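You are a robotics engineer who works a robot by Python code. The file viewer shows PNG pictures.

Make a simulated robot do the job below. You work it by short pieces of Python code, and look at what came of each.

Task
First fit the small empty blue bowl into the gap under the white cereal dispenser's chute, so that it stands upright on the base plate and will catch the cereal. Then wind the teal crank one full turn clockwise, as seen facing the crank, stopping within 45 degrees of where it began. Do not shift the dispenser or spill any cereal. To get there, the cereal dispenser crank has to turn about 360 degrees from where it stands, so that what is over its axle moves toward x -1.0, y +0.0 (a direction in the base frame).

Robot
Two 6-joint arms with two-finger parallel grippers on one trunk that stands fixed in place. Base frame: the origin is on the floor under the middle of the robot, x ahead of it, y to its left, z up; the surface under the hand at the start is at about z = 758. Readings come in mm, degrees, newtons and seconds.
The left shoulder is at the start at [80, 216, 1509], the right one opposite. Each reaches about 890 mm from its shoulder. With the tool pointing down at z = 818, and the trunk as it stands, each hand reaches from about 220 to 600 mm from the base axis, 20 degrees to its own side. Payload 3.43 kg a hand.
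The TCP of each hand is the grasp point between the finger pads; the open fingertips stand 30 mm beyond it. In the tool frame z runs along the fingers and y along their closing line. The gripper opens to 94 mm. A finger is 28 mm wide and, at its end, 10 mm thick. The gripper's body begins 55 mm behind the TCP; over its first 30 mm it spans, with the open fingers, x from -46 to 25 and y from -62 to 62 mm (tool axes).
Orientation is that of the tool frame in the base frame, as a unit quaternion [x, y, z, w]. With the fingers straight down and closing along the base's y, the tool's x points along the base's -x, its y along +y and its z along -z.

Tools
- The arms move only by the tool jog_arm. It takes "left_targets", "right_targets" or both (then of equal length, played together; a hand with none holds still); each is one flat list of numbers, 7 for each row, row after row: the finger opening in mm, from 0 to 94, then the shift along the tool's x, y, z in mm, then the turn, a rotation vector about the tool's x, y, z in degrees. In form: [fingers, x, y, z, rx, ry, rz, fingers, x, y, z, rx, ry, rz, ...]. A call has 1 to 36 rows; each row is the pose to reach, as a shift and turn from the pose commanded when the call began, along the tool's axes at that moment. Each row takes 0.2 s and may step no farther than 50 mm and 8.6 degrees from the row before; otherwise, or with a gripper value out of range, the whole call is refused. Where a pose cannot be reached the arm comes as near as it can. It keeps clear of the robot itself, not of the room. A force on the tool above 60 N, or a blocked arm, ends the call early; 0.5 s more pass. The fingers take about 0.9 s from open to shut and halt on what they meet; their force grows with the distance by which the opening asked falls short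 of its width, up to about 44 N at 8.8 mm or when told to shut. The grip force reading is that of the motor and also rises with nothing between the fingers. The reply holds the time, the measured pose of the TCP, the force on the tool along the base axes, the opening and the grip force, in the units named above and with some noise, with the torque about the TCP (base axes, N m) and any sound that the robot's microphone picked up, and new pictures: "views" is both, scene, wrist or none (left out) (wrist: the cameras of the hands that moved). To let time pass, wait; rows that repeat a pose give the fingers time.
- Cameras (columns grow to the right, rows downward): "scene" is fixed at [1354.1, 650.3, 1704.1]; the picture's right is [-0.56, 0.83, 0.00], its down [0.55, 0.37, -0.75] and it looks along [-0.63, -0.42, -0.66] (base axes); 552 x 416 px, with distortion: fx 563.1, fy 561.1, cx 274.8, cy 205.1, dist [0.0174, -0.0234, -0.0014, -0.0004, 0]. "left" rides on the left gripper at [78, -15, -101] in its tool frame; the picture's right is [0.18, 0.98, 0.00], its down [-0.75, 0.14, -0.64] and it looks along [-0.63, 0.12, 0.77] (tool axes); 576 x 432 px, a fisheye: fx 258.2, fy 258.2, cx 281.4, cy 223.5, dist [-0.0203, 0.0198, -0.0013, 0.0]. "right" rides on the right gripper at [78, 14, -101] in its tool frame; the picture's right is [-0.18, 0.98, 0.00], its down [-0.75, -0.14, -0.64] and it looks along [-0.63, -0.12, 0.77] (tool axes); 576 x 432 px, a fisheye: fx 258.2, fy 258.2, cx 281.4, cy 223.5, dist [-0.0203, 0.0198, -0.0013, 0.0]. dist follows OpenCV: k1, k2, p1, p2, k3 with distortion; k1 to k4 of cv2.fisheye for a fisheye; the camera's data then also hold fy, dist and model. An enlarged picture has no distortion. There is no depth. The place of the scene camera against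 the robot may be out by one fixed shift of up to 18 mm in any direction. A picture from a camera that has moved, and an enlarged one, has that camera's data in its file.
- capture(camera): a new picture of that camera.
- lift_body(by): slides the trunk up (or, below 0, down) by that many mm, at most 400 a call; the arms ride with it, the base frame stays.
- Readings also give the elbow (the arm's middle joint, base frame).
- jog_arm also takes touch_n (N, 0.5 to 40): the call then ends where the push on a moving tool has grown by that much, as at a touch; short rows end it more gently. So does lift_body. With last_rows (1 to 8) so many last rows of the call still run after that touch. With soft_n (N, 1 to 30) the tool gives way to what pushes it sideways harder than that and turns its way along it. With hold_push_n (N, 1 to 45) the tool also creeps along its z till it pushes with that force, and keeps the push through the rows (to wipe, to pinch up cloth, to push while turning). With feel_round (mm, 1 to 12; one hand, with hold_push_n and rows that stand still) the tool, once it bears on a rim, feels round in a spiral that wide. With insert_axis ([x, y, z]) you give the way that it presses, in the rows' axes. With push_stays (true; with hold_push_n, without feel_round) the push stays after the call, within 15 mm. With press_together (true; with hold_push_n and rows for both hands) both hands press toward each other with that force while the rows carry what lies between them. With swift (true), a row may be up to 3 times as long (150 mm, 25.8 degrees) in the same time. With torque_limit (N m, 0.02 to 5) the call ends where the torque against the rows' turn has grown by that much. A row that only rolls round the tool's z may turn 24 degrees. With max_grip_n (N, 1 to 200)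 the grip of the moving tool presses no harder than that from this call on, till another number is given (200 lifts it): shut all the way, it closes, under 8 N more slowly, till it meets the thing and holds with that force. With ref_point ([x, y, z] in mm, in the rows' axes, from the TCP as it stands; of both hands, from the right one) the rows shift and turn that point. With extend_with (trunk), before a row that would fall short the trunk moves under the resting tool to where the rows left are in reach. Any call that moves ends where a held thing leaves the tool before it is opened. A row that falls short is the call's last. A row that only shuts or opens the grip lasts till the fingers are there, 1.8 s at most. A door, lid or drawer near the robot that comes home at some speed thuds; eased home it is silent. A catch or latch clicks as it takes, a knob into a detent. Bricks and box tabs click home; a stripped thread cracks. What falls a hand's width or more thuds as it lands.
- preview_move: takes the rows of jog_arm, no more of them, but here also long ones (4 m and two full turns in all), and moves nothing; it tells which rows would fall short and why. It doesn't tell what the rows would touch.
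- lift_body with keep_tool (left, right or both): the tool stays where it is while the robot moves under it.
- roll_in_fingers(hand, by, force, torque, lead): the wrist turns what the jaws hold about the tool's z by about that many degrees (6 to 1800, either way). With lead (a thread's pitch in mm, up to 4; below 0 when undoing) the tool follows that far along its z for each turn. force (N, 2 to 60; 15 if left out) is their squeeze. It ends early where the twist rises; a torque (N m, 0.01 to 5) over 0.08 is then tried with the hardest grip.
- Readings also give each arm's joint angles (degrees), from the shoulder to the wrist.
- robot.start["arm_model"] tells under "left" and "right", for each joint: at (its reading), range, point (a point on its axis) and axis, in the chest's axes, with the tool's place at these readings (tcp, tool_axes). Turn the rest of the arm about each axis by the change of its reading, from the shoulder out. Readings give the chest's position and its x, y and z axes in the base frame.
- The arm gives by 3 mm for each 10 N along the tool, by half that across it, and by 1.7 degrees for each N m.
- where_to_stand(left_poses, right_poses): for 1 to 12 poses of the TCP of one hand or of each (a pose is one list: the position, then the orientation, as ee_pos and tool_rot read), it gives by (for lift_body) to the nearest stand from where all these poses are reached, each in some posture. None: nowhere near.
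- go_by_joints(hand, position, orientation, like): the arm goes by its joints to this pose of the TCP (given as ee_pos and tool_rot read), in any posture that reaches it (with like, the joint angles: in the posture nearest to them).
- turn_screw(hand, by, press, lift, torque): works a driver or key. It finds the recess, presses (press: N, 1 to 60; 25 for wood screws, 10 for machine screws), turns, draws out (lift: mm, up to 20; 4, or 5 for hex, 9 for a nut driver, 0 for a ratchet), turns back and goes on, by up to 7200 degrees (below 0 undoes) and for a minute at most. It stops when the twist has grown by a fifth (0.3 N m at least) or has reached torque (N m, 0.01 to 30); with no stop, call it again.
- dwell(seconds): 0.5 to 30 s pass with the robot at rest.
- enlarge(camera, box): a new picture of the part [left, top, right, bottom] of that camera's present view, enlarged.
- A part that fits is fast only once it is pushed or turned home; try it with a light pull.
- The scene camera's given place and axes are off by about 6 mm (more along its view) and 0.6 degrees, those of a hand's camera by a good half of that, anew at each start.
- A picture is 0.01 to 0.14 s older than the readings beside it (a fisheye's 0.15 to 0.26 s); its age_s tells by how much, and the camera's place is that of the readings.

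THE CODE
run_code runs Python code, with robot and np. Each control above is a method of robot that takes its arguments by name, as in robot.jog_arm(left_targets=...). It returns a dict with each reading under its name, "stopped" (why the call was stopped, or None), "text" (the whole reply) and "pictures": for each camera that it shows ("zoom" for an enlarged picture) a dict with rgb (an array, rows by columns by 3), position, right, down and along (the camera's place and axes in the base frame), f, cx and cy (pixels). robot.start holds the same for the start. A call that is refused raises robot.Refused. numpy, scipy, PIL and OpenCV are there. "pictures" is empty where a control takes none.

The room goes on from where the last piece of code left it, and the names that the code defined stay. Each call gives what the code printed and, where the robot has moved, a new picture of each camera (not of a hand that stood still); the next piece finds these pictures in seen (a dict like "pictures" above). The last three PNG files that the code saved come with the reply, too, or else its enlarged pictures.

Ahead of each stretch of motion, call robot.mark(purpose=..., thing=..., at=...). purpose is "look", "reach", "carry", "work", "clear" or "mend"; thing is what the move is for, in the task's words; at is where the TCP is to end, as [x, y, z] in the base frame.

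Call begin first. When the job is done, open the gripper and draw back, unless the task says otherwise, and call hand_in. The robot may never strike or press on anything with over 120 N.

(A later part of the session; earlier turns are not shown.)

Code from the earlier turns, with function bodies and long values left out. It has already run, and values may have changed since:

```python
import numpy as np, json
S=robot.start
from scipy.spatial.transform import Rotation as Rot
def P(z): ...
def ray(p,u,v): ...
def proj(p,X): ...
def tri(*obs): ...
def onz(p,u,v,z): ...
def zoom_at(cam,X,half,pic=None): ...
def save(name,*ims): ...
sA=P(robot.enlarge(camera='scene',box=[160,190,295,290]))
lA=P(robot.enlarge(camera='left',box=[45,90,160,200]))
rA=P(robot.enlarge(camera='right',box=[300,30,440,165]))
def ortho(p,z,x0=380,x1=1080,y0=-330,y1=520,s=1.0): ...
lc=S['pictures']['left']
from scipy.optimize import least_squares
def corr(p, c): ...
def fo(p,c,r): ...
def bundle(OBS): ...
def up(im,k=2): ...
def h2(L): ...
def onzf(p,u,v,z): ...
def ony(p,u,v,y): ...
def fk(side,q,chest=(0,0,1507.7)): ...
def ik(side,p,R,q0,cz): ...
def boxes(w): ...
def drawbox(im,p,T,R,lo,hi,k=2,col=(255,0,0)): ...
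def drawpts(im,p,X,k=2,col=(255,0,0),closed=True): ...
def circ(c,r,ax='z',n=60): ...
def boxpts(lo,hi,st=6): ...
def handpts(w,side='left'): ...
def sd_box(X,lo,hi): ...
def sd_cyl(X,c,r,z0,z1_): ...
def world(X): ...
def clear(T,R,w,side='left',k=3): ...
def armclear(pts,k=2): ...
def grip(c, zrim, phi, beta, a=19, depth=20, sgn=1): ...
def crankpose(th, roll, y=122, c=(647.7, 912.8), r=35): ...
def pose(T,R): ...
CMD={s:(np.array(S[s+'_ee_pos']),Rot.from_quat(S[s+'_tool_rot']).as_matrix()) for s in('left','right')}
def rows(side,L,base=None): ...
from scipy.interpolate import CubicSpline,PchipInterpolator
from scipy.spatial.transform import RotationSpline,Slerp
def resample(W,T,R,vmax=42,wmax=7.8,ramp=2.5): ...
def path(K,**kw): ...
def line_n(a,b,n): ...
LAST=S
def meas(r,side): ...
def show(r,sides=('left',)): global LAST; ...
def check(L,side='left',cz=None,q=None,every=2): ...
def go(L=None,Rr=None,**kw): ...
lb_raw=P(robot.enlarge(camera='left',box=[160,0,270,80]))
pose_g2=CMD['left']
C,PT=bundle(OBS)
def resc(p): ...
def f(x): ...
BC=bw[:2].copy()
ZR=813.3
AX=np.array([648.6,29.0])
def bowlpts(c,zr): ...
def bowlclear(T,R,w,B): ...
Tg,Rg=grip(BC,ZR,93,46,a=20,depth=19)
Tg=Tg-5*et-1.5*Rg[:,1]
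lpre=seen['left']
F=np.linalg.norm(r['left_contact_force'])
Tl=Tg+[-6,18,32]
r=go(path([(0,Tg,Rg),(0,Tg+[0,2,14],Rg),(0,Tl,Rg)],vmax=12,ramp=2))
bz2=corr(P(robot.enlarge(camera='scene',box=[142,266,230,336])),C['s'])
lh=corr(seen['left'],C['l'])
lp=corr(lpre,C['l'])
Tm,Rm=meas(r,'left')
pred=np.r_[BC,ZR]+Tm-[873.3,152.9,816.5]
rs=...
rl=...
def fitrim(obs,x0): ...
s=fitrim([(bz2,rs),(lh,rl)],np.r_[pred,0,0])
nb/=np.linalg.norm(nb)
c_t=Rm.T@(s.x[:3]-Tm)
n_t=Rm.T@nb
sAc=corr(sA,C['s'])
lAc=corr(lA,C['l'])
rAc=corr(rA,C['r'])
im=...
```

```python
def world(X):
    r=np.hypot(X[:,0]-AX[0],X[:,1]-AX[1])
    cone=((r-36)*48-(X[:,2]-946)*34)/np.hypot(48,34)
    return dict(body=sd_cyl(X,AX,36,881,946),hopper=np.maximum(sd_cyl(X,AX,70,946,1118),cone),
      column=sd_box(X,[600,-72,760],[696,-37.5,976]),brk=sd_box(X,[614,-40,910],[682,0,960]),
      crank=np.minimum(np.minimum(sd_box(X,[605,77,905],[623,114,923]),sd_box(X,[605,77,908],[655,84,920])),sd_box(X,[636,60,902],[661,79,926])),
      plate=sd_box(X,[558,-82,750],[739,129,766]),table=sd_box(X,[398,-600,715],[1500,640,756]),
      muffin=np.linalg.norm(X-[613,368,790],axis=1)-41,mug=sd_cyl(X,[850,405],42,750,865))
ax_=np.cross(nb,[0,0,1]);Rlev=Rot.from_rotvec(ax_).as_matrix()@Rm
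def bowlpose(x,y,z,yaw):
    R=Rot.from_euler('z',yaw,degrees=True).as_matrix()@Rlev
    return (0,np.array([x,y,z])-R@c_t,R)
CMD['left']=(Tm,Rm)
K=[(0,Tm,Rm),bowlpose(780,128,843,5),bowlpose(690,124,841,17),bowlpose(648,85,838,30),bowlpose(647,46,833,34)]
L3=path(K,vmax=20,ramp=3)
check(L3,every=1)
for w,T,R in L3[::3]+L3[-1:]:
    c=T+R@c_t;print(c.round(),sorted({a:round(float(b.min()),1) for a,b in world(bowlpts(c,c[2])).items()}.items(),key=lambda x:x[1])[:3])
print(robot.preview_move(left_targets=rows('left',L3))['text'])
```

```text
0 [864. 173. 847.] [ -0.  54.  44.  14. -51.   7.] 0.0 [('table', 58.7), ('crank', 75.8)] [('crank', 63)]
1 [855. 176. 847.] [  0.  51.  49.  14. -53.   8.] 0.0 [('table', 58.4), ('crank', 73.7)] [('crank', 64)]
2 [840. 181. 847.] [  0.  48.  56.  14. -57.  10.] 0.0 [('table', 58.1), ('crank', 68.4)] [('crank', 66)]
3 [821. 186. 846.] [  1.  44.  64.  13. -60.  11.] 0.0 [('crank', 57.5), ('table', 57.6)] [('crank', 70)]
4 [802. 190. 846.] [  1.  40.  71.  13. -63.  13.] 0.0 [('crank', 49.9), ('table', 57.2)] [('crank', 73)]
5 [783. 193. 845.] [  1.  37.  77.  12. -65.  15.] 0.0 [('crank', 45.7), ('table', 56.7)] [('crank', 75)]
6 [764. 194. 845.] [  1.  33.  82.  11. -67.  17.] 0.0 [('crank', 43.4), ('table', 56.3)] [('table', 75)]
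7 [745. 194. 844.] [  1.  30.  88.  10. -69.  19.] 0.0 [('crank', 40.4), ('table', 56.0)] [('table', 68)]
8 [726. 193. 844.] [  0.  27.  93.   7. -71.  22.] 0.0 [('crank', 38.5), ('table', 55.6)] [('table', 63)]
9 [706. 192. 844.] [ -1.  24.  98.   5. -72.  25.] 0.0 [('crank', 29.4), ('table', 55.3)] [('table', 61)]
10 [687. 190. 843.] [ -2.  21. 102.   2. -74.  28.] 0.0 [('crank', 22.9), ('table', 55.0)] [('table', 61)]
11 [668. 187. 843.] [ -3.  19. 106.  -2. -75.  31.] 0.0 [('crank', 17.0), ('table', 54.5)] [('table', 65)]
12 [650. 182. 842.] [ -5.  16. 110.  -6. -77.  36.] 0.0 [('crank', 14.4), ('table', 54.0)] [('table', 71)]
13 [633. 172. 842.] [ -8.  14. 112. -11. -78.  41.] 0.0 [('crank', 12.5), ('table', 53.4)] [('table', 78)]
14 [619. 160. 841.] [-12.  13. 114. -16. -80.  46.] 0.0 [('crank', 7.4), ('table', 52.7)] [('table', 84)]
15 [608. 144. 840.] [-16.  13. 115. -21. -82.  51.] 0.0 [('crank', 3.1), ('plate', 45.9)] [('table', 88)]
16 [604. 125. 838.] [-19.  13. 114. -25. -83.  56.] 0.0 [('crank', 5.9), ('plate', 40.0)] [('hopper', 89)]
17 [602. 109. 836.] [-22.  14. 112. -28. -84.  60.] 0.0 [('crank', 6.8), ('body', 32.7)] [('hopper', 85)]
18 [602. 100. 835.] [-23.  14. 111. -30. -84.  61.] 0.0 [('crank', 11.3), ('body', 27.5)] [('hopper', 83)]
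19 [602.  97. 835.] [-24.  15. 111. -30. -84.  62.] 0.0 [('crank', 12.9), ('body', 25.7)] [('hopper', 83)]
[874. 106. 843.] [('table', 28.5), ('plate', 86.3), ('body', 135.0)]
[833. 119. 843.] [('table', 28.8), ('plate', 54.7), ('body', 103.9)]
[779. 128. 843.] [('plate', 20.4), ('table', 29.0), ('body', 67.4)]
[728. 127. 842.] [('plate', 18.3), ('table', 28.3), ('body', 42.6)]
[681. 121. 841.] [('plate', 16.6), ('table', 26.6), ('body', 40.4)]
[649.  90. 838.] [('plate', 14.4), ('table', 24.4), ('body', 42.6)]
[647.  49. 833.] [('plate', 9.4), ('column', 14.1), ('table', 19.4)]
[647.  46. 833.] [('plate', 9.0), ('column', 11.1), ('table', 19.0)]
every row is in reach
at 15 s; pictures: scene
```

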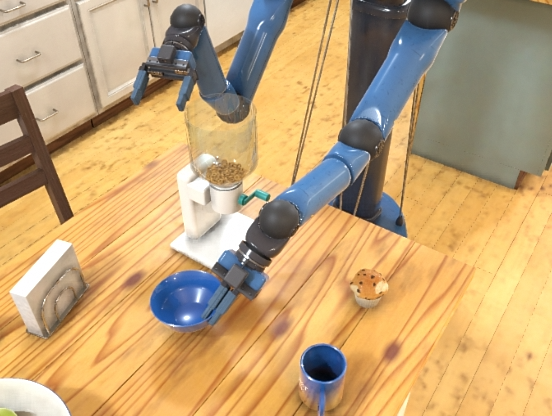

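```python
K=[(0,Tm,Rm),bowlpose(780,134,843,5),bowlpose(680,138,839,20),bowlpose(629,97,836,36),bowlpose(642,50,832,42)]
L3=path(K,vmax=20,ramp=3)
q=check(L3,every=1)
print(fk('left',q,np.array([0,0,1155.]))[2].round(),fk('right',LAST['right_joint angles'],np.array([0,0,1155.]))[2].round())
print(robot.preview_move(left_targets=rows('left',L3))['text'])
```

```text
0 [864. 173. 847.] [ -0.  54.  44.  14. -51.   7.] 0.0 [('table', 58.7), ('crank', 75.9)] [('crank', 63)]
1 [855. 177. 847.] [  0.  51.  49.  14. -53.   8.] 0.0 [('table', 58.5), ('crank', 74.3)] [('crank', 64)]
2 [840. 183. 847.] [  1.  48.  56.  14. -56.   9.] 0.0 [('table', 58.2), ('crank', 69.4)] [('crank', 68)]
3 [822. 189. 846.] [  1.  44.  64.  14. -60.  11.] 0.0 [('table', 57.8), ('crank', 59.7)] [('crank', 72)]
4 [804. 195. 846.] [  2.  40.  70.  13. -63.  12.] 0.0 [('crank', 53.4), ('table', 57.3)] [('crank', 76)]
5 [785. 199. 845.] [  2.  37.  76.  12. -65.  14.] 0.0 [('crank', 50.6), ('table', 56.9)] [('crank', 80)]
6 [766. 200. 845.] [  2.  34.  82.  12. -67.  16.] 0.0 [('crank', 48.9), ('table', 56.4)] [('table', 76)]
7 [746. 200. 844.] [  2.  30.  87.  10. -69.  18.] 0.0 [('crank', 46.1), ('table', 55.8)] [('table', 69)]
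8 [727. 200. 844.] [  1.  27.  93.   8. -71.  21.] 0.0 [('crank', 44.9), ('table', 55.2)] [('table', 63)]
9 [708. 200. 843.] [  0.  24.  97.   6. -72.  24.] 0.0 [('crank', 37.5), ('table', 54.5)] [('table', 60)]
10 [688. 199. 842.] [ -1.  21. 102.   2. -74.  27.] 0.0 [('crank', 32.4), ('table', 53.9)] [('table', 61)]
11 [669. 199. 842.] [ -2.  19. 106.  -1. -75.  31.] 0.0 [('crank', 28.4), ('table', 53.1)] [('table', 64)]
12 [650. 198. 841.] [ -3.  16. 110.  -5. -76.  35.] 0.0 [('crank', 28.0), ('table', 52.4)] [('table', 71)]
13 [631. 194. 840.] [ -5.  14. 113.  -9. -78.  39.] 0.0 [('crank', 29.3), ('table', 51.8)] [('table', 79)]
14 [614. 186. 840.] [ -8.  12. 116. -14. -80.  44.] 0.0 [('crank', 30.5), ('table', 51.3)] [('table', 87)]
15 [598. 174. 839.] [-12.  10. 118. -19. -81.  49.] 0.0 [('crank', 28.0), ('table', 50.7)] [('table', 94)]
16 [586. 159. 839.] [-16.  10. 118. -24. -84.  54.] 0.0 [('crank', 26.6), ('table', 50.1)] [('table', 98)]
17 [582. 141. 837.] [-20.  11. 117. -29. -86.  60.] 0.0 [('crank', 24.9), ('plate', 42.8)] [('table', 98)]
18 [583. 122. 836.] [-23.  12. 114. -33. -87.  65.] 0.0 [('crank', 22.4), ('plate', 37.6)] [('table', 95)]
19 [586. 106. 835.] [-25.  14. 112. -35. -88.  68.] 0.0 [('crank', 18.8), ('plate', 36.3)] [('hopper', 91)]
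20 [589.  97. 834.] [-27.  15. 110. -36. -89.  69.] 0.0 [('crank', 19.5), ('body', 32.3)] [('hopper', 87)]
21 [590.  94. 834.] [-27.  15. 109. -37. -89.  70.] 0.0 [('crank', 20.6), ('body', 29.9)] [('hopper', 85)]
[[  80.  216. 1257.]
 [  80.  216. 1155.]
 [ 105.  203. 1050.]
 [ 197.  156.  816.]
 [ 290.  108.  843.]
 [ 448.   28.  966.]
 [ 497.   50.  921.]] [[  80. -216. 1257.]
 [  80. -216. 1155.]
 [ 134. -220. 1061.]
 [ 293. -233.  861.]
 [ 359. -238.  946.]
 [ 425. -243. 1152.]
 [ 484. -221. 1122.]]
every row is in reach
at 15 s; pictures: scene
```

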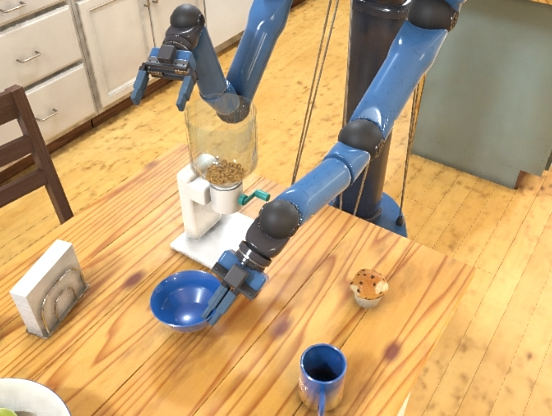

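```python
robot.mark(purpose='carry',thing='small empty blue bowl',at=bowlpose(648.5,40,823.5,42)[1].round(1).tolist())
r=go(L3)
Tm,Rm=meas(r,'left');pred=Tm+Rm@c_t;print(pred,Rm@n_t)
bz3=corr(P(robot.enlarge(camera='scene',box=[165,175,305,290])),C['s'])
im=up(bz3['rgb']);drawpts(im,bz3,circ(pred,72.4));drawbox(im,bz3,np.zeros(3),np.eye(3),[558.5,-81,755.5],[738.5,129,765.5]);save('a.png',im)
lraw3=robot.capture(camera='left')['pictures']['left'];lh=corr(lraw3,C['l'])
im=up(lh['rgb'],3);drawpts(im,lh,circ(pred,72.4),k=3);drawpts(im,lh,circ([*AX,881],36),k=3);save('b.png',im[:1000,:1300])
```

```text
stopped: None t 19.7 chest [-0.3, -0.1, 1155.4]
left [[590.0, 95.3, 833.7], [-0.414, 0.808, -0.02, 0.418], [0.9, 0.0, -2.9], [0.12, 0.16, -0.02], 7.3, 43.6, [-26.8, 15.2, 0.0, 109.9, -36.3, -89.0, 69.6]]
[641.69198579  51.17110969 832.03660205] [0.0014249  0.00455969 0.99998859]
at 20 s; pictures: scene, left, a.png, b.png
```

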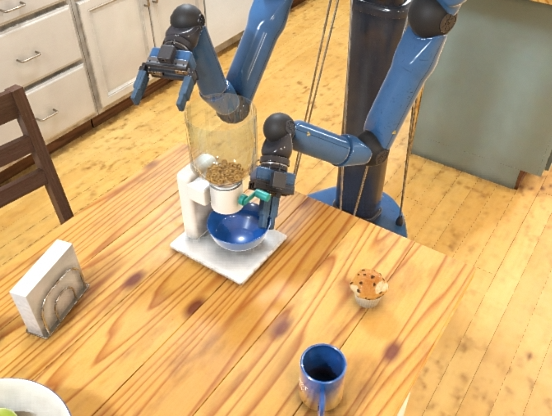

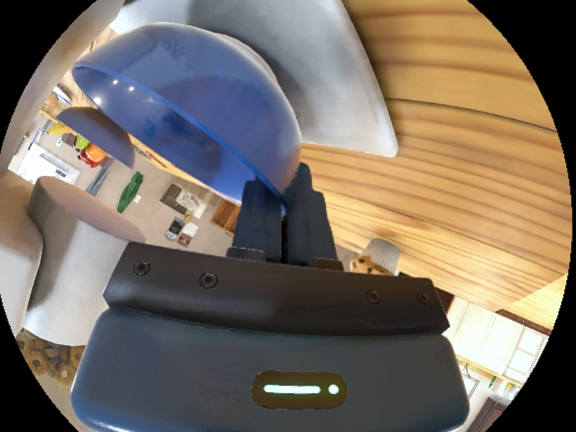

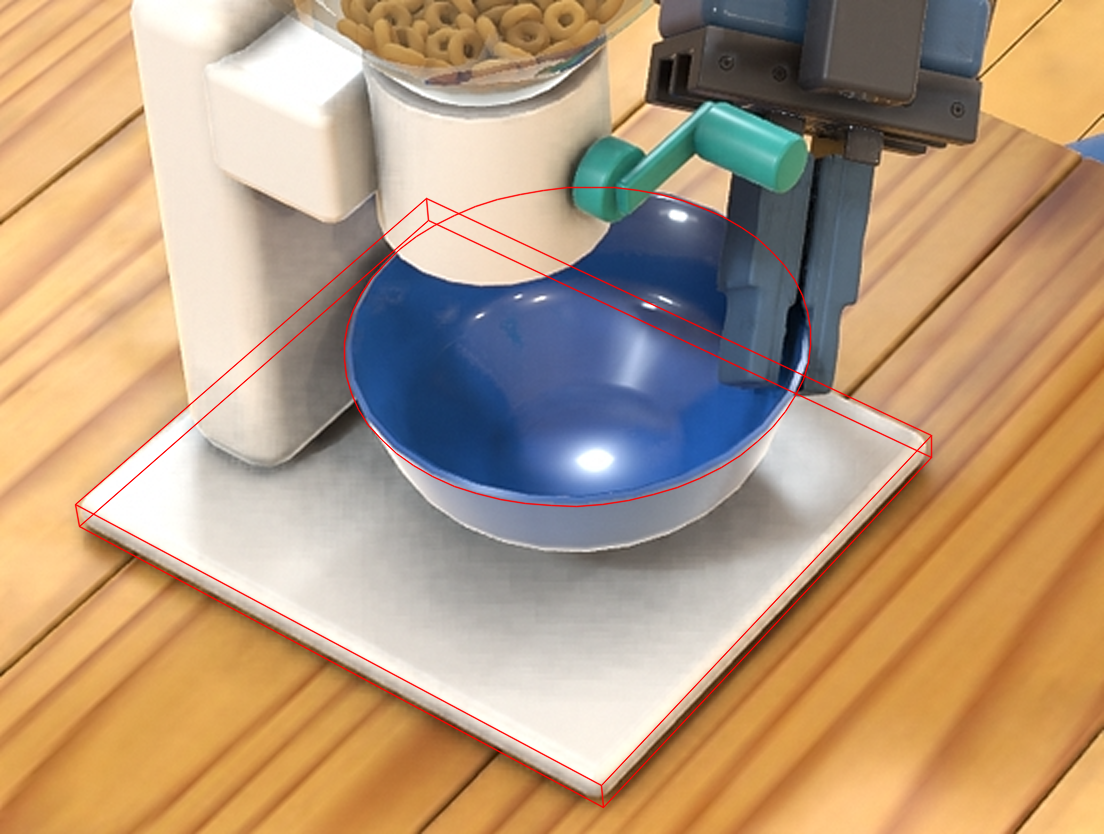

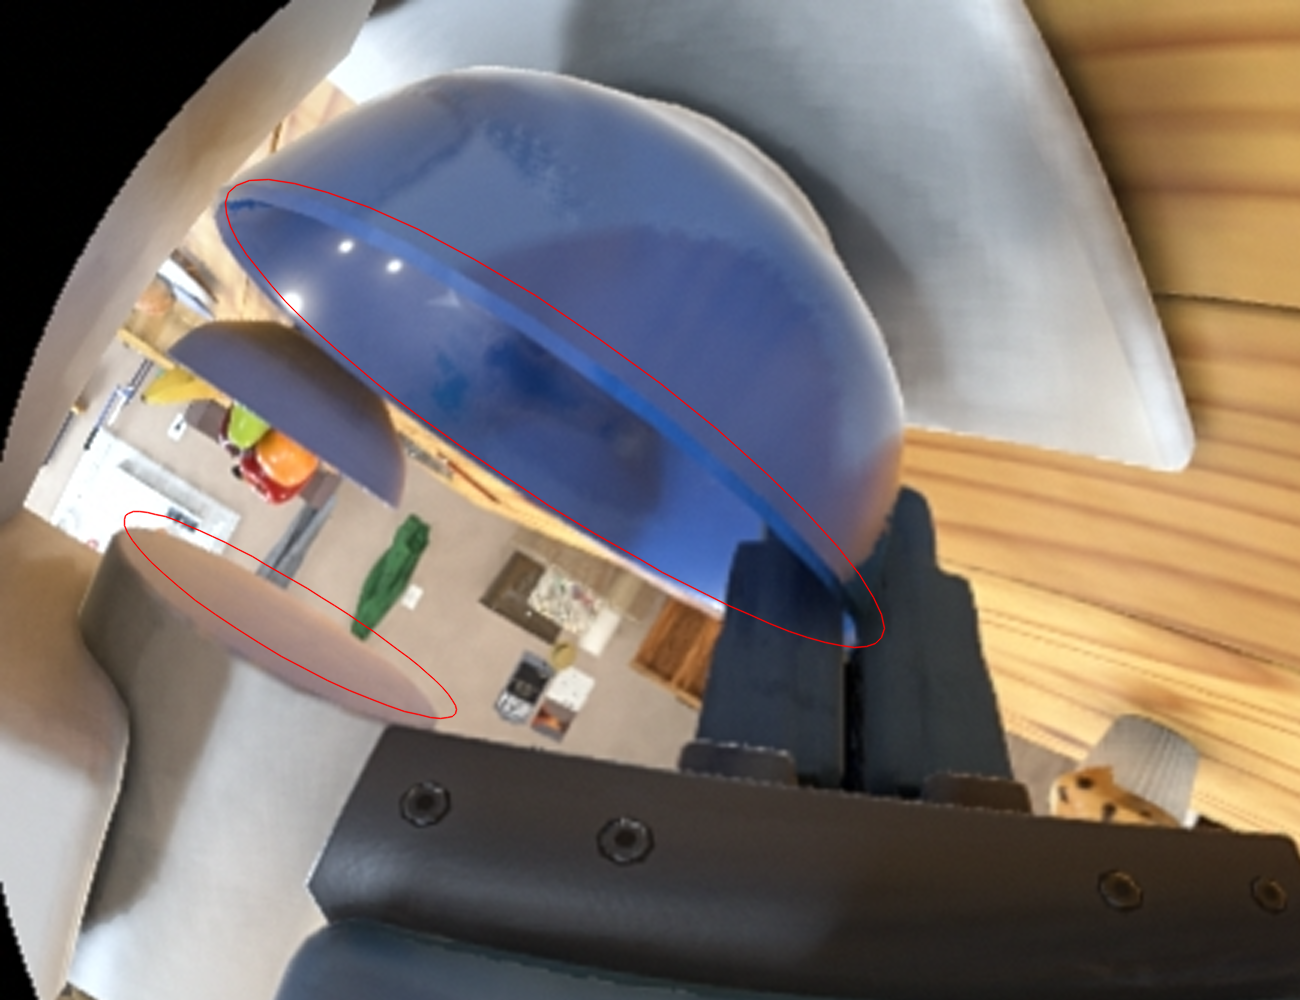

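```python
def camtool(p,T,R): 
    A=np.stack([p['right'],p['down'],p['along']],1);return (R.T@(p['position']-T)).round(1),(R.T@A[:,2]).round(3),(R.T@A[:,0]).round(3)
Q=lambda q:Rot.from_quat(q).as_matrix()
print(camtool(lc,*meas(S,'left')))
print(camtool(lb_raw,*pose_g2))
print(camtool(lpre,np.array([873.3,152.9,816.5]),Q([-0.09,0.904,-0.15,0.391])))
print(camtool(lraw3,Tm,Rm))
print(camtool(seen['left'],Tm,Rm))
h3=lambda L:[((u+.5)/3-.5,(v+.5)/3-.5) for u,v in L]
rs=h2([(346,360),(352,315),(378,272),(356,400),(385,440),(432,476),(493,499),(565,506),(635,497),(700,472),(755,438),(790,400),(660,193),(715,211)])
rl=h3([(215,215),(235,262),(290,322),(385,404),(490,480),(600,548),(720,606),(240,190),(320,204),(420,247),(520,310),(620,380),(720,465),(845,590)])
s=fitrim([(bz3,rs),(lh,rl)],np.r_[pred,0,0]);print(s.x.round(3),np.round(s.fun,1),pred)
def onx(p,u,v,x):
    o,d=ray(p,u,v);return (o+d*(x-o[0])/d[0]).round(1)
print('column far edge',[onx(lh,u,v,690) for u,v in h3([(328,76),(120,330),(45,455)])])
print('plate corner',onz(lh,*h3([(1188,465)])[0],764))
```

```text
(array([  77.3,  -15. , -100.1]), array([-0.632,  0.116,  0.766]), array([0.182, 0.983, 0.001]))
(array([  76.5,  -13.8, -101. ]), array([-0.63 ,  0.121,  0.767]), array([ 0.187,  0.982, -0.002]))
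(array([ 78.4, -14.5, -99.5]), array([-0.631,  0.12 ,  0.767]), array([ 0.185,  0.983, -0.002]))
(array([  77.3,  -16.8, -102.5]), array([-0.631,  0.118,  0.767]), array([0.184, 0.983, 0.001]))
(array([  77.3,  -16.8, -102.5]), array([-0.631,  0.118,  0.767]), array([0.184, 0.983, 0.001]))
[ 6.42761e+02  5.17840e+01  8.34025e+02 -3.00000e-03 -1.00000e-03] [-0.8 -0.8 -1.  -0.5 -0.3  0.6  1.1  0.9  0.3 -0.7 -0.6 -0.2 -0.   0.2
  1.   0.7  0.4  0.5  0.7  0.4 -1.1  0.9  0.6  0.6  0.1 -0.1 -0.6 -0.6] [641.69198579  51.17110969 832.03660205]
column far edge [array([690. , -31.4, 787.5]), array([690. , -31.6, 857. ]), array([690. , -32.3, 886.6])]
plate corner [564.1 131.4 764. ]
at 20 s; pictures: none, as the robot has not moved
```

```python
SIL=[(sAc,*h2([(200,330)])[0],1,-1),(sAc,*h2([(153,0)])[0],1,-1),(sAc,*h2([(498,212)])[0],-1,1),
(lAc,*h2([(0,561)])[0],-1,-1),(lAc,*h2([(270,502)])[0],-1,-1),
(rAc,*h2([(320,581)])[0],-1,1),(rAc,*h2([(420,636)])[0],-1,1),(rAc,*h2([(200,955)])[0],1,-1),(rAc,*h2([(300,1145)])[0],1,-1)]+[(lh,u,v,1,1) for u,v in h3([(328,76),(120,330),(45,455)])]
def f(x):
    cx,hw,yf,yb,rr=x;out=[(cx-648.6)/1,(rr-9)/3]
    for p,u,v,sx,sy in SIL:
        o,d=ray(p,u,v);c=np.array([cx+sx*(hw-rr),yf-rr if sy>0 else yb+rr]);n=np.array([-d[1],d[0]]);n/=np.linalg.norm(n)
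        if n@[sx,sy]<0:n=-n
        out.append(n@(o[:2]-c)-rr)
    return out
s2=least_squares(f,[648.6,45,-32,-72,9]);print(s2.x.round(1),np.round(s2.fun,1))
```

```text
[649.1  50.  -32.  -69.5   9.7] [ 0.5  0.2  0.6 -0.1 -0.1  0.5  0.  -0.2 -0.5  0.9 -1.4  0.5  0.3 -0.4]
at 20 s; pictures: none, as the robot has not moved
```

```python
T0,R0=CMD['left']
D=[(2,-2.4,-1),(4.5,-5.4,-2.5),(6.3,-7.4,-4.2),(6.3,-7.4,-6)]+[(6.3,-7.4,-6-1.2*i) for i in range(1,8)]
robot.mark(purpose='carry',thing='small empty blue bowl',at=(T0+[6.3,-7.4,-9.5]).round(1).tolist())
r=go([(0,T0+d,R0) for d in D],touch_n=2.5);print(r['text'])
```

```text
stopped: stopped in row 6 (left hand): the force on the tool changed by as much as was asked; the commanded pose now lies on the row's line, as far along as the tool got t 21.5 chest [-0.5, -0.1, 1155.4]
left [[595.9, 85.6, 829.1], [-0.414, 0.808, -0.021, 0.418], [-0.4, 0.2, -1.2], [0.08, 0.04, 0.01], 7.3, 43.7, [-27.4, 16.1, 0.0, 107.4, -36.7, -88.0, 70.9]]
clock: 21.5
left_ee_pos: [595.9, 85.6, 829.1]
left_tool_rot: [-0.414, 0.808, -0.021, 0.418]
left_contact_force: [-0.4, 0.2, -1.2]
left_wrist_torque: [0.08, 0.04, 0.01]
left_gripper_width: 7.3
left_grip_force: 43.7
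left_joint angles: [-27.4, 16.1, 0.0, 107.4, -36.7, -88.0, 70.9]
left_elbow: [204.2, 152.7, 818.0]
right_ee_pos: [600.7, -179.5, 1065.1]
right_tool_rot: [-0.144, 0.831, 0.093, 0.528]
right_contact_force: [0.7, 0.3, -0.3]
right_wrist_torque: [0.01, 0.05, 0.0]
right_gripper_width: 94.1
right_grip_force: 0.0
right_joint angles: [4.5, 30.2, 0.0, 132.1, 22.2, -98.9, -7.1]
right_elbow: [293.4, -233.9, 861.7]
left joints allow a turn about the tool's z of: [240.0, -100.0]
trunk travel left (down, up): [-487.0, 353.0]
chest position: [-0.5, -0.1, 1155.4]
chest axes: [[1.0, 0.0, -0.0004], [0.0, 1.0, 0.0], [0.0004, 0.0, 1.0]]
stopped in row 6 (left hand): the force on the tool changed by as much as was asked; the commanded pose now lies on the row's line, as far along as the tool got
at 21 s; pictures: scene, left
```

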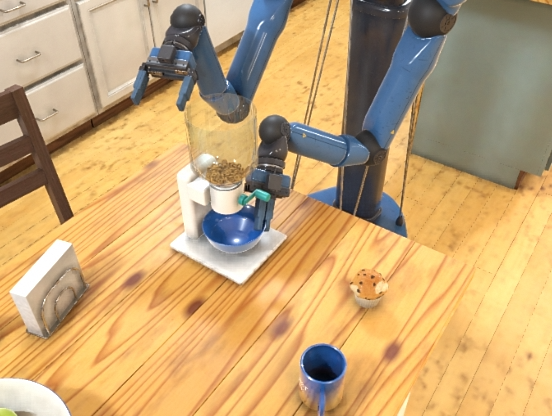

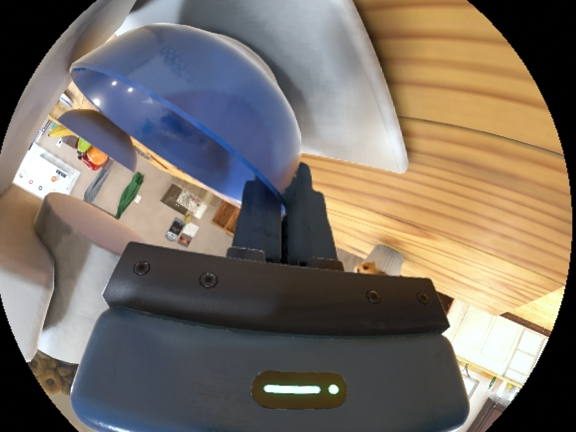

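```python
Tm,Rm=meas(r,'left');pred=Tm+Rm@c_t;print(pred)
bz4=corr(P(robot.enlarge(camera='scene',box=[190,185,278,255])),C['s'])
im=up(bz4['rgb']);drawpts(im,bz4,circ(pred,72.4));save('a.png',im)
lraw4=robot.capture(camera='left')['pictures']['left'];lh=corr(lraw4,C['l']);print(camtool(lraw4,Tm,Rm))
im=up(lh['rgb'],3);drawpts(im,lh,circ(pred,72.4),k=3);drawpts(im,lh,circ([*AX,881],36),k=3);save('b.png',im[:1000,:1300])
CR=(648.8,913.8)
B1=bowlpts(pred,pred[2])
Tc,Rc=crankpose(0,26,y=165,c=CR)
cz=1155.4;chest=np.array([0,0,cz])
Ta=Tm-45*Rm[:,2]+[0,0,8];qa,e=ik('left',Ta,Rm,LAST['left_joint angles'],cz);qc,e2=ik('left',Tc,Rc,[12,35,0,65,94,-103,165],cz);print(qa.round(),e,qc.round(),e2)
for s_ in np.linspace(0,1,11):
    T,R,pts=fk('left',qa+(qc-qa)*s_,chest);print(T.round(),R[:,2].round(2),clear(T,R,32),bowlclear(T,R,32,B1),armclear(pts,1))
```

```text
[647.55638368  41.42528698 827.55080565]
(array([  77.8,  -14.6, -100.2]), array([-0.632,  0.118,  0.766]), array([ 0.184,  0.983, -0.   ]))
[-31.  16.   0. 115. -39. -96.  69.] 2.399848529937585e-13 [  16.   35.    0.   68.   94. -106.  167.] 2.9432185194638977e-13
[565.  72. 866.] [ 0.69  0.31 -0.65] [('crank', 26.6), ('body', 27.7), ('hopper', 44.3)] 14.9 [('table', 103)]
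[580.  65. 832.] [ 0.6   0.18 -0.78] [('plate', 24.6), ('body', 27.1), ('crank', 29.7)] 8.3 [('hopper', 77)]
[590.  59. 804.] [ 0.5   0.03 -0.87] [('plate', -2.3), ('table', 7.7), ('body', 14.1)] 6.9 [('hopper', 48)]
[595.  55. 786.] [ 0.38 -0.13 -0.92] [('table', -9.0), ('plate', -7.9), ('crank', 3.8)] -3.2 [('hopper', 27)]
[598.  52. 777.] [ 0.27 -0.3  -0.91] [('table', -17.5), ('plate', -8.0), ('body', 3.6)] -3.6 [('hopper', 26)]
[600.  53. 779.] [ 0.17 -0.48 -0.86] [('body', -18.4), ('table', -11.8), ('plate', -7.9)] -8.4 [('crank', 18)]
[602.  59. 791.] [ 0.09 -0.64 -0.76] [('body', -13.3), ('crank', -7.8), ('plate', -7.3)] -7.1 [('crank', 38)]
[605.  72. 812.] [ 0.03 -0.79 -0.62] [('plate', 7.9), ('crank', 12.4), ('table', 17.9)] -6.8 [('table', 54)]
[608.  93. 841.] [-0.   -0.9  -0.43] [('crank', 11.1), ('body', 32.8), ('plate', 37.0)] -6.5 [('table', 56)]
[612. 123. 876.] [-0.01 -0.97 -0.22] [('crank', -2.3), ('body', 33.8), ('hopper', 56.8)] 13.5 [('muffin', 51)]
[614. 165. 914.] [ 0. -1. -0.] [('crank', 21.4), ('muffin', 43.0), ('hopper', 62.9)] 63.1 [('muffin', 34)]
at 21 s; pictures: a.png, b.png
```

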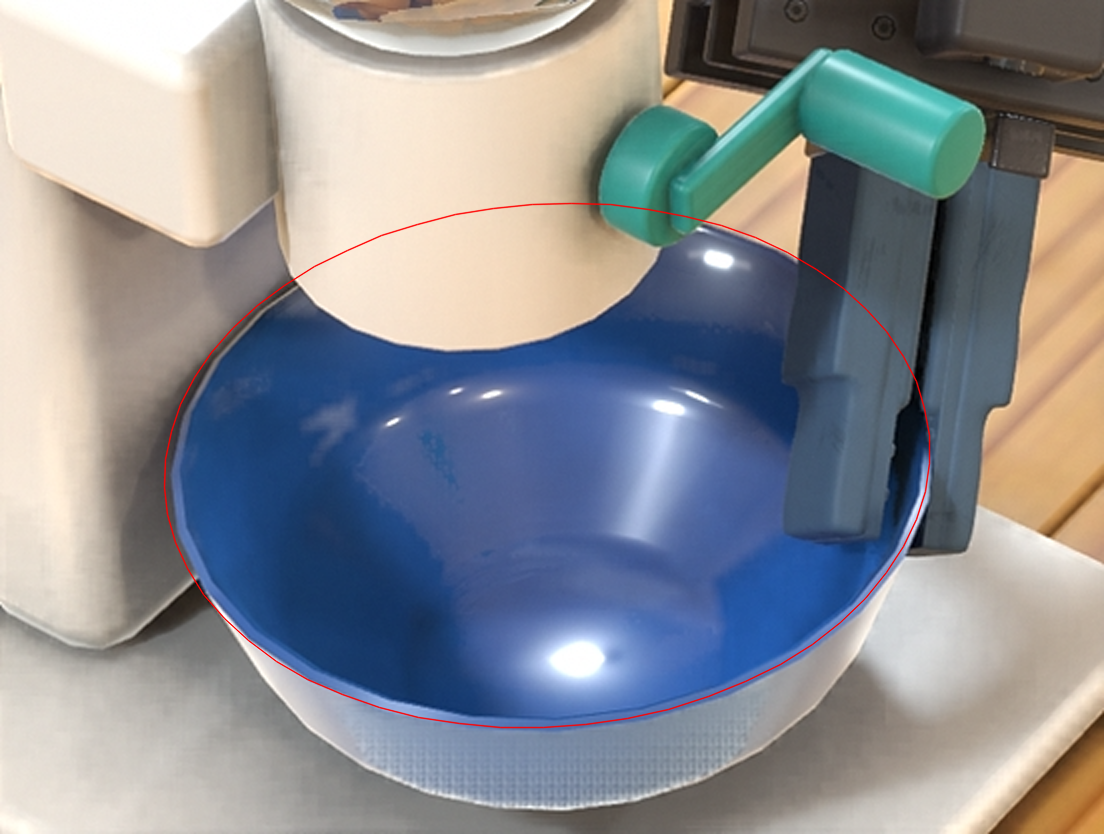

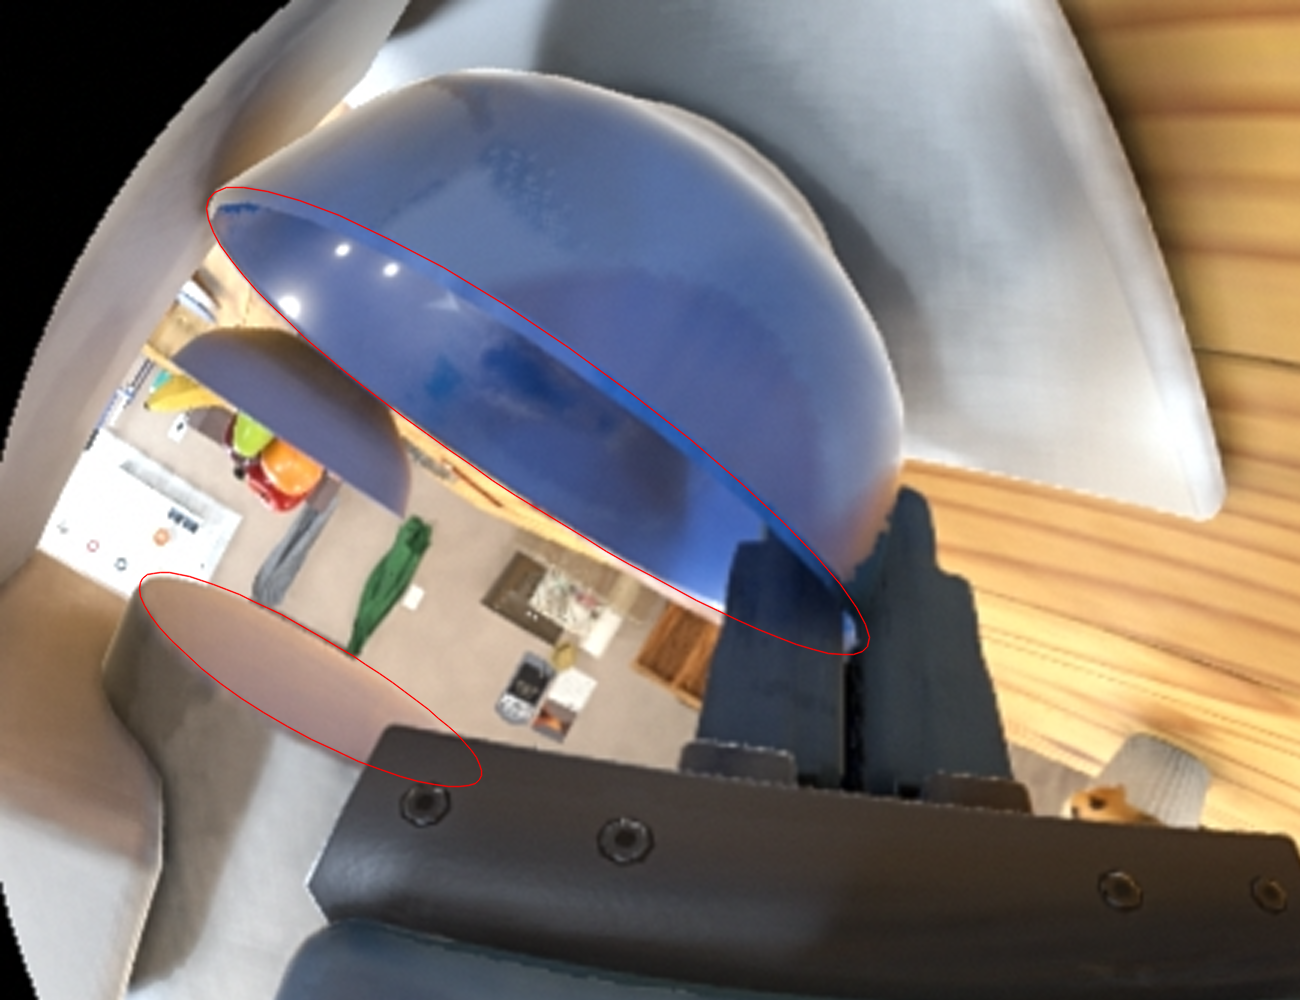

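```python
def transfer(Pw,Sw,Ww,Ra,Rb,vmax=22):
    Pw=np.array(Pw,float);u=np.r_[0,np.cumsum(np.linalg.norm(np.diff(Pw,axis=0),axis=1)+150*np.diff(Sw))];x=np.linspace(0,u[-1],300)
    s_=np.clip(PchipInterpolator(u,Sw)(x),0,1)
    return resample(np.interp(x,u,Ww),PchipInterpolator(u,Pw)(x),Slerp([0,1],Rot.from_matrix([Ra,Rb]))(s_),vmax=vmax,wmax=8,ramp=2.5)
print(np.degrees(Rot.from_matrix(Rm.T@Rc).magnitude()))
Tc,Rc=crankpose(0,26,y=162,c=CR)
L4=transfer([Tm,Tm-42*Rm[:,2]+[0,0,6],[548,105,895],[565,158,913],Tc],[0,0.02,.33,.75,1],[30,30,34,38,40],Rm,Rc)
print(len(L4));q=check(L4,every=1);print([bowlclear(T,R,w,B1) for w,T,R in L4])
from scipy.spatial import cKDTree
kd=cKDTree(B1);print([round(float(kd.query(handpts(w)[1]@R.T+T)[0].min())) for w,T,R in L4])
print(robot.preview_move(left_targets=rows('left',L4))['text'])
```

```text
165.1595546867066
25
0 [593.  84. 832.] [-28.  16. 108. -37. -89.  71.] 0.0 [('body', 23.4), ('crank', 25.9)] [('hopper', 83)]
1 [585.  79. 841.] [-29.  16. 110. -37. -91.  71.] 0.0 [('body', 27.7), ('crank', 32.1)] [('hopper', 90)]
2 [571.  73. 857.] [-30.  17. 113. -37. -96.  70.] 0.0 [('body', 27.2), ('crank', 29.6)] [('table', 98)]
3 [561.  75. 871.] [ -29.   19.  115.  -34. -103.   71.] 0.0 [('crank', 23.4), ('body', 32.6)] [('hopper', 99)]
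4 [557.  79. 877.] [ -27.   22.  116.  -29. -110.   73.] 0.0 [('crank', 22.2), ('hopper', 28.0)] [('hopper', 88)]
5 [553.  85. 882.] [ -24.   24.  116.  -24. -115.   77.] 3.9 [('crank', 22.3), ('hopper', 24.5)] [('hopper', 77)]
6 [551.  90. 886.] [ -21.   23.  116.  -17. -115.   82.] 20.9 [('hopper', 22.4), ('crank', 23.2)] [('hopper', 75)]
7 [549.  95. 889.] [ -18.   23.  117.  -10. -115.   87.] 36.0 [('hopper', 18.0), ('crank', 24.5)] [('hopper', 74)]
8 [548. 101. 893.] [ -15.   23.  116.   -2. -115.   93.] 48.9 [('hopper', 14.9), ('crank', 25.0)] [('hopper', 75)]
9 [548. 106. 896.] [ -11.   23.  115.    7. -115.   99.] 59.3 [('hopper', 16.8), ('crank', 26.1)] [('hopper', 80)]
10 [548. 112. 898.] [  -7.   24.  114.   16. -115.  106.] 66.8 [('hopper', 8.5), ('crank', 25.7)] [('hopper', 88)]
11 [549. 119. 901.] [  -3.   25.  111.   26. -115.  113.] 71.4 [('hopper', -3.5), ('crank', 23.9)] [('table', 86)]
12 [551. 127. 904.] [   1.   26.  109.   35. -115.  119.] 73.1 [('hopper', -6.4), ('crank', 21.5)] [('table', 84)]
13 [552. 134. 906.] [   4.   27.  105.   44. -115.  126.] 72.0 [('hopper', 2.2), ('crank', 20.4)] [('table', 83)]
14 [555. 141. 908.] [   6.   28.  102.   51. -115.  132.] 68.5 [('hopper', 19.0), ('crank', 22.3)] [('table', 82)]
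15 [557. 148. 910.] [   9.   29.   99.   58. -115.  138.] 62.8 [('crank', 26.0), ('hopper', 38.6)] [('table', 81)]
16 [560. 153. 912.] [  11.   30.   95.   64. -115.  144.] 55.0 [('crank', 28.8), ('hopper', 56.6)] [('table', 80)]
17 [563. 157. 913.] [  12.   31.   92.   70. -115.  149.] 45.2 [('crank', 28.3), ('hopper', 74.4)] [('table', 79)]
18 [567. 158. 913.] [  13.   32.   89.   74. -115.  154.] 33.5 [('crank', 26.5), ('body', 81.1)] [('table', 78)]
19 [573. 160. 913.] [  14.   33.   84.   79. -115.  158.] 20.4 [('crank', 22.8), ('body', 78.7)] [('table', 77)]
20 [581. 161. 914.] [  15.   34.   79.   83. -115.  161.] 6.2 [('crank', 18.7), ('body', 75.6)] [('table', 76)]
21 [591. 161. 914.] [  15.   35.   74.   87. -113.  163.] 0.0 [('crank', 18.1), ('hopper', 69.9)] [('muffin', 67)]
22 [603. 162. 914.] [  16.   35.   71.   91. -109.  165.] 0.0 [('crank', 18.3), ('muffin', 59.0)] [('muffin', 49)]
23 [611. 162. 914.] [  16.   35.   69.   93. -106.  167.] 0.0 [('crank', 19.4), ('muffin', 47.1)] [('muffin', 38)]
24 [614. 162. 914.] [  16.   35.   68.   94. -105.  167.] 0.0 [('crank', 19.6), ('muffin', 43.1)] [('muffin', 35)]
[8.7, 8.5, 9.9, 20.0, 25.4, 29.8, 34.2, 38.5, 42.2, 45.5, 48.8, 52.2, 55.8, 59.3, 62.9, 65.8, 68.2, 69.4, 68.8, 67.1, 64.5, 61.7, 59.3, 58.5, 58.4]
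[35, 47, 69, 88, 99, 108, 115, 121, 126, 130, 131, 132, 132, 133, 134, 136, 136, 136, 133, 130, 126, 122, 117, 113, 111]
left hand would fall short: row 7, 8, 9, 10, 11, 12, 13, 14, 15, 16, 17, 18, 19, 20, 21, 22, 23, 24, 25 (row 7: joint 5 at its end (1 is at the shoulder); short by 9.0 mm and 9.0 degrees; another posture of the arm reaches the last pose; with extend_with the robot looks for a place from which the rows are in reach)
at 21 s; pictures: scene
```

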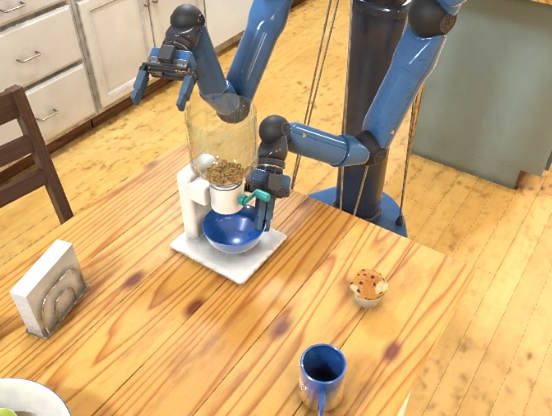

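```python
from scipy.optimize import minimize
qm,_=ik('left',Tm,Rm,LAST['left_joint angles'],cz);qa,_=ik('left',Tm-40*Rm[:,2]+[0,0,5],Rm,qm,cz);qc,_=ik('left',Tc,Rc,qc,cz)
idx=[0,1,3,4,5,6];HP=np.vstack(handpts(36))[::7]
def qpath(x,n):
    s=np.linspace(0,1,n)[:,None];d1=np.zeros(7);d2=np.zeros(7);d1[idx]=x[:6];d2[idx]=x[6:]
    return qa+(qc-qa)*s+3*s*(1-s)**2*d1+3*s*s*(1-s)*d2
def cost(x):
    Qs=qpath(x,16);F=[fk('left',q,chest) for q in Qs];T=np.array([f[0] for f in F]);R=Rot.from_matrix([f[1] for f in F])
    c=np.sum(np.diff(T,axis=0)**2)/20+np.sum(np.degrees((R[:-1].inv()*R[1:]).magnitude())**2)/8
    X=np.vstack([HP@f[1].T+f[0] for f in F[1:-1]]);d=np.min(list(world(X).values())+[sd_cyl(X,pred,72,760,815)],axis=0).reshape(len(F)-2,-1).min(1)
    c+=np.sum(np.maximum(0,33-d)**2)+np.sum(np.maximum(0,-106-Qs[:,5])**2)*5+np.sum(np.maximum(0,Qs[:,6]-167)**2)*5
    return c
o=minimize(cost,np.array([0,0,15,0,20,0,5,0,10,0,20,0.]),method='L-BFGS-B',options=dict(maxiter=40,eps=1e-2));print(o.fun,o.x.round())
Qs=np.vstack([np.linspace(qm,qa,40)[:-1],qpath(o.x,260)])
from scipy.ndimage import gaussian_filter1d
Qf=gaussian_filter1d(Qs,5,axis=0,mode='nearest');Qf=np.vstack([Qs[:1],Qf,Qs[-1:]])
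F=[fk('left',q,chest) for q in Qf]
L4=resample(np.interp(np.arange(len(F)),[0,60,len(F)],[30,30,40]),np.array([f[0] for f in F]),np.array([f[1] for f in F]),vmax=22,wmax=8.2,ramp=2.5)
print(len(L4));q=check(L4,every=2);print([bowlclear(T,R,w,B1) for w,T,R in L4])
print([round(float(kd.query(handpts(w)[1]@R.T+T)[0].min())) for w,T,R in L4])
print(robot.preview_move(left_targets=rows('left',L4))['text'])
```

```text
361.42991535445844 [  7. -17.  48.   5.  -7.  -2.  27.  -4.  23.  23.  -6.   1.]
26
0 [593.  84. 832.] [-28.  16. 108. -37. -89.  71.] 0.0 [('body', 23.4), ('crank', 25.6)] [('hopper', 83)]
2 [571.  75. 857.] [-30.  16. 113. -38. -94.  70.] 0.0 [('body', 28.0), ('crank', 29.1)] [('table', 99)]
4 [558.  92. 861.] [-25.  14. 121. -26. -97.  77.] 0.0 [('crank', 31.2), ('body', 45.5)] [('table', 105)]
6 [552. 105. 862.] [ -18.   13.  125.  -11. -100.   86.] 0.0 [('crank', 35.7), ('body', 54.7)] [('table', 106)]
8 [549. 115. 864.] [ -11.   13.  126.    4. -102.   95.] 0.0 [('crank', 39.0), ('plate', 58.1)] [('table', 102)]
10 [551. 123. 866.] [  -3.   15.  124.   19. -103.  105.] 0.0 [('crank', 34.1), ('plate', 59.9)] [('table', 96)]
12 [556. 132. 871.] [   3.   17.  119.   33. -104.  115.] 0.0 [('crank', 28.1), ('hopper', 55.5)] [('table', 87)]
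14 [563. 143. 878.] [   9.   20.  113.   47. -105.  124.] 0.0 [('crank', 30.7), ('hopper', 69.7)] [('table', 80)]
16 [571. 156. 887.] [  13.   23.  105.   59. -106.  133.] 0.0 [('crank', 31.9), ('body', 78.7)] [('table', 73)]
18 [580. 168. 898.] [  16.   26.   96.   70. -106.  142.] 0.0 [('crank', 32.8), ('body', 85.6)] [('table', 68)]
20 [591. 175. 907.] [  18.   29.   87.   80. -106.  151.] 0.0 [('crank', 30.4), ('muffin', 81.9)] [('table', 64)]
22 [603. 174. 913.] [  18.   32.   77.   88. -106.  160.] 0.0 [('crank', 29.3), ('muffin', 67.2)] [('muffin', 61)]
24 [613. 164. 914.] [  16.   35.   69.   93. -105.  166.] 0.0 [('crank', 21.2), ('muffin', 45.9)] [('muffin', 37)]
25 [614. 162. 914.] [  16.   35.   68.   94. -105.  167.] 0.0 [('crank', 19.6), ('muffin', 43.1)] [('muffin', 35)]
[8.8, 8.6, 10.5, 12.0, 14.0, 17.2, 21.3, 25.3, 28.3, 31.2, 34.0, 36.8, 39.6, 42.8, 46.3, 50.1, 54.0, 57.7, 61.1, 64.1, 66.1, 66.6, 65.2, 62.0, 59.3, 58.4]
[35, 47, 68, 80, 87, 94, 100, 106, 111, 115, 118, 122, 125, 128, 131, 135, 139, 142, 144, 144, 143, 139, 132, 122, 114, 111]
every row is in reach
at 21 s; pictures: scene
```

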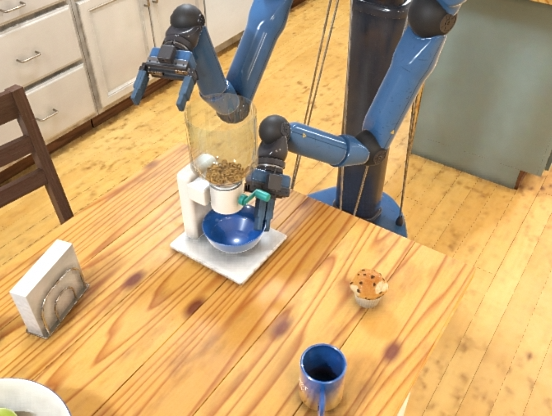

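```python
robot.mark(purpose='clear',thing='small empty blue bowl',at=Tm.round(1).tolist())
r=go([(30,*CMD['left'])])
assert not r['stopped'] and r['left_gripper_width']>26
robot.mark(purpose='reach',thing='teal crank',at=Tc.round(1).tolist())
r=go(L4)
g5=corr(P(robot.enlarge(camera='scene',box=[190,160,330,270])),C['s']);im=up(g5['rgb'])
for lo,hi in boxes(40): drawbox(im,g5,*meas(r,'left'),lo,hi)
drawpts(im,g5,circ(pred,72.4));save('a.png',im)
lk_raw=P(robot.enlarge(camera='left',box=[200,40,360,200]));lk=corr(lk_raw,C['l']);im=up(lk['rgb'])
drawpts(im,lk,circ([613.8,113.3,913.8],8.5,'y'));drawpts(im,lk,circ([648.8,78,913.8],12,'y'));save('b.png',im)
print(camtool(lk_raw,*meas(r,'left')))
```

```text
stopped: None t 22.2 chest [-0.6, -0.1, 1155.4]
left [[596.6, 87.9, 828.4], [-0.418, 0.806, -0.018, 0.419], [0.1, -0.9, -0.5], [-0.05, 0.03, -0.02], 30.1, 0.3, [-27.5, 16.1, 0.0, 107.3, -37.0, -88.1, 71.3]]
stopped: None t 27.8 chest [-0.5, -0.1, 1155.4]
left [[612.7, 162.6, 915.2], [0.692, -0.158, 0.161, 0.686], [0.1, -0.3, 0.6], [0.02, 0.04, 0.02], 39.3, 0.0, [15.9, 34.4, 0.0, 69.1, 93.4, -105.2, 167.8]]
(array([  76.6,  -14.8, -100.9]), array([-0.631,  0.12 ,  0.766]), array([ 0.185,  0.983, -0.002]))
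at 28 s; pictures: scene, left, a.png, b.png
```

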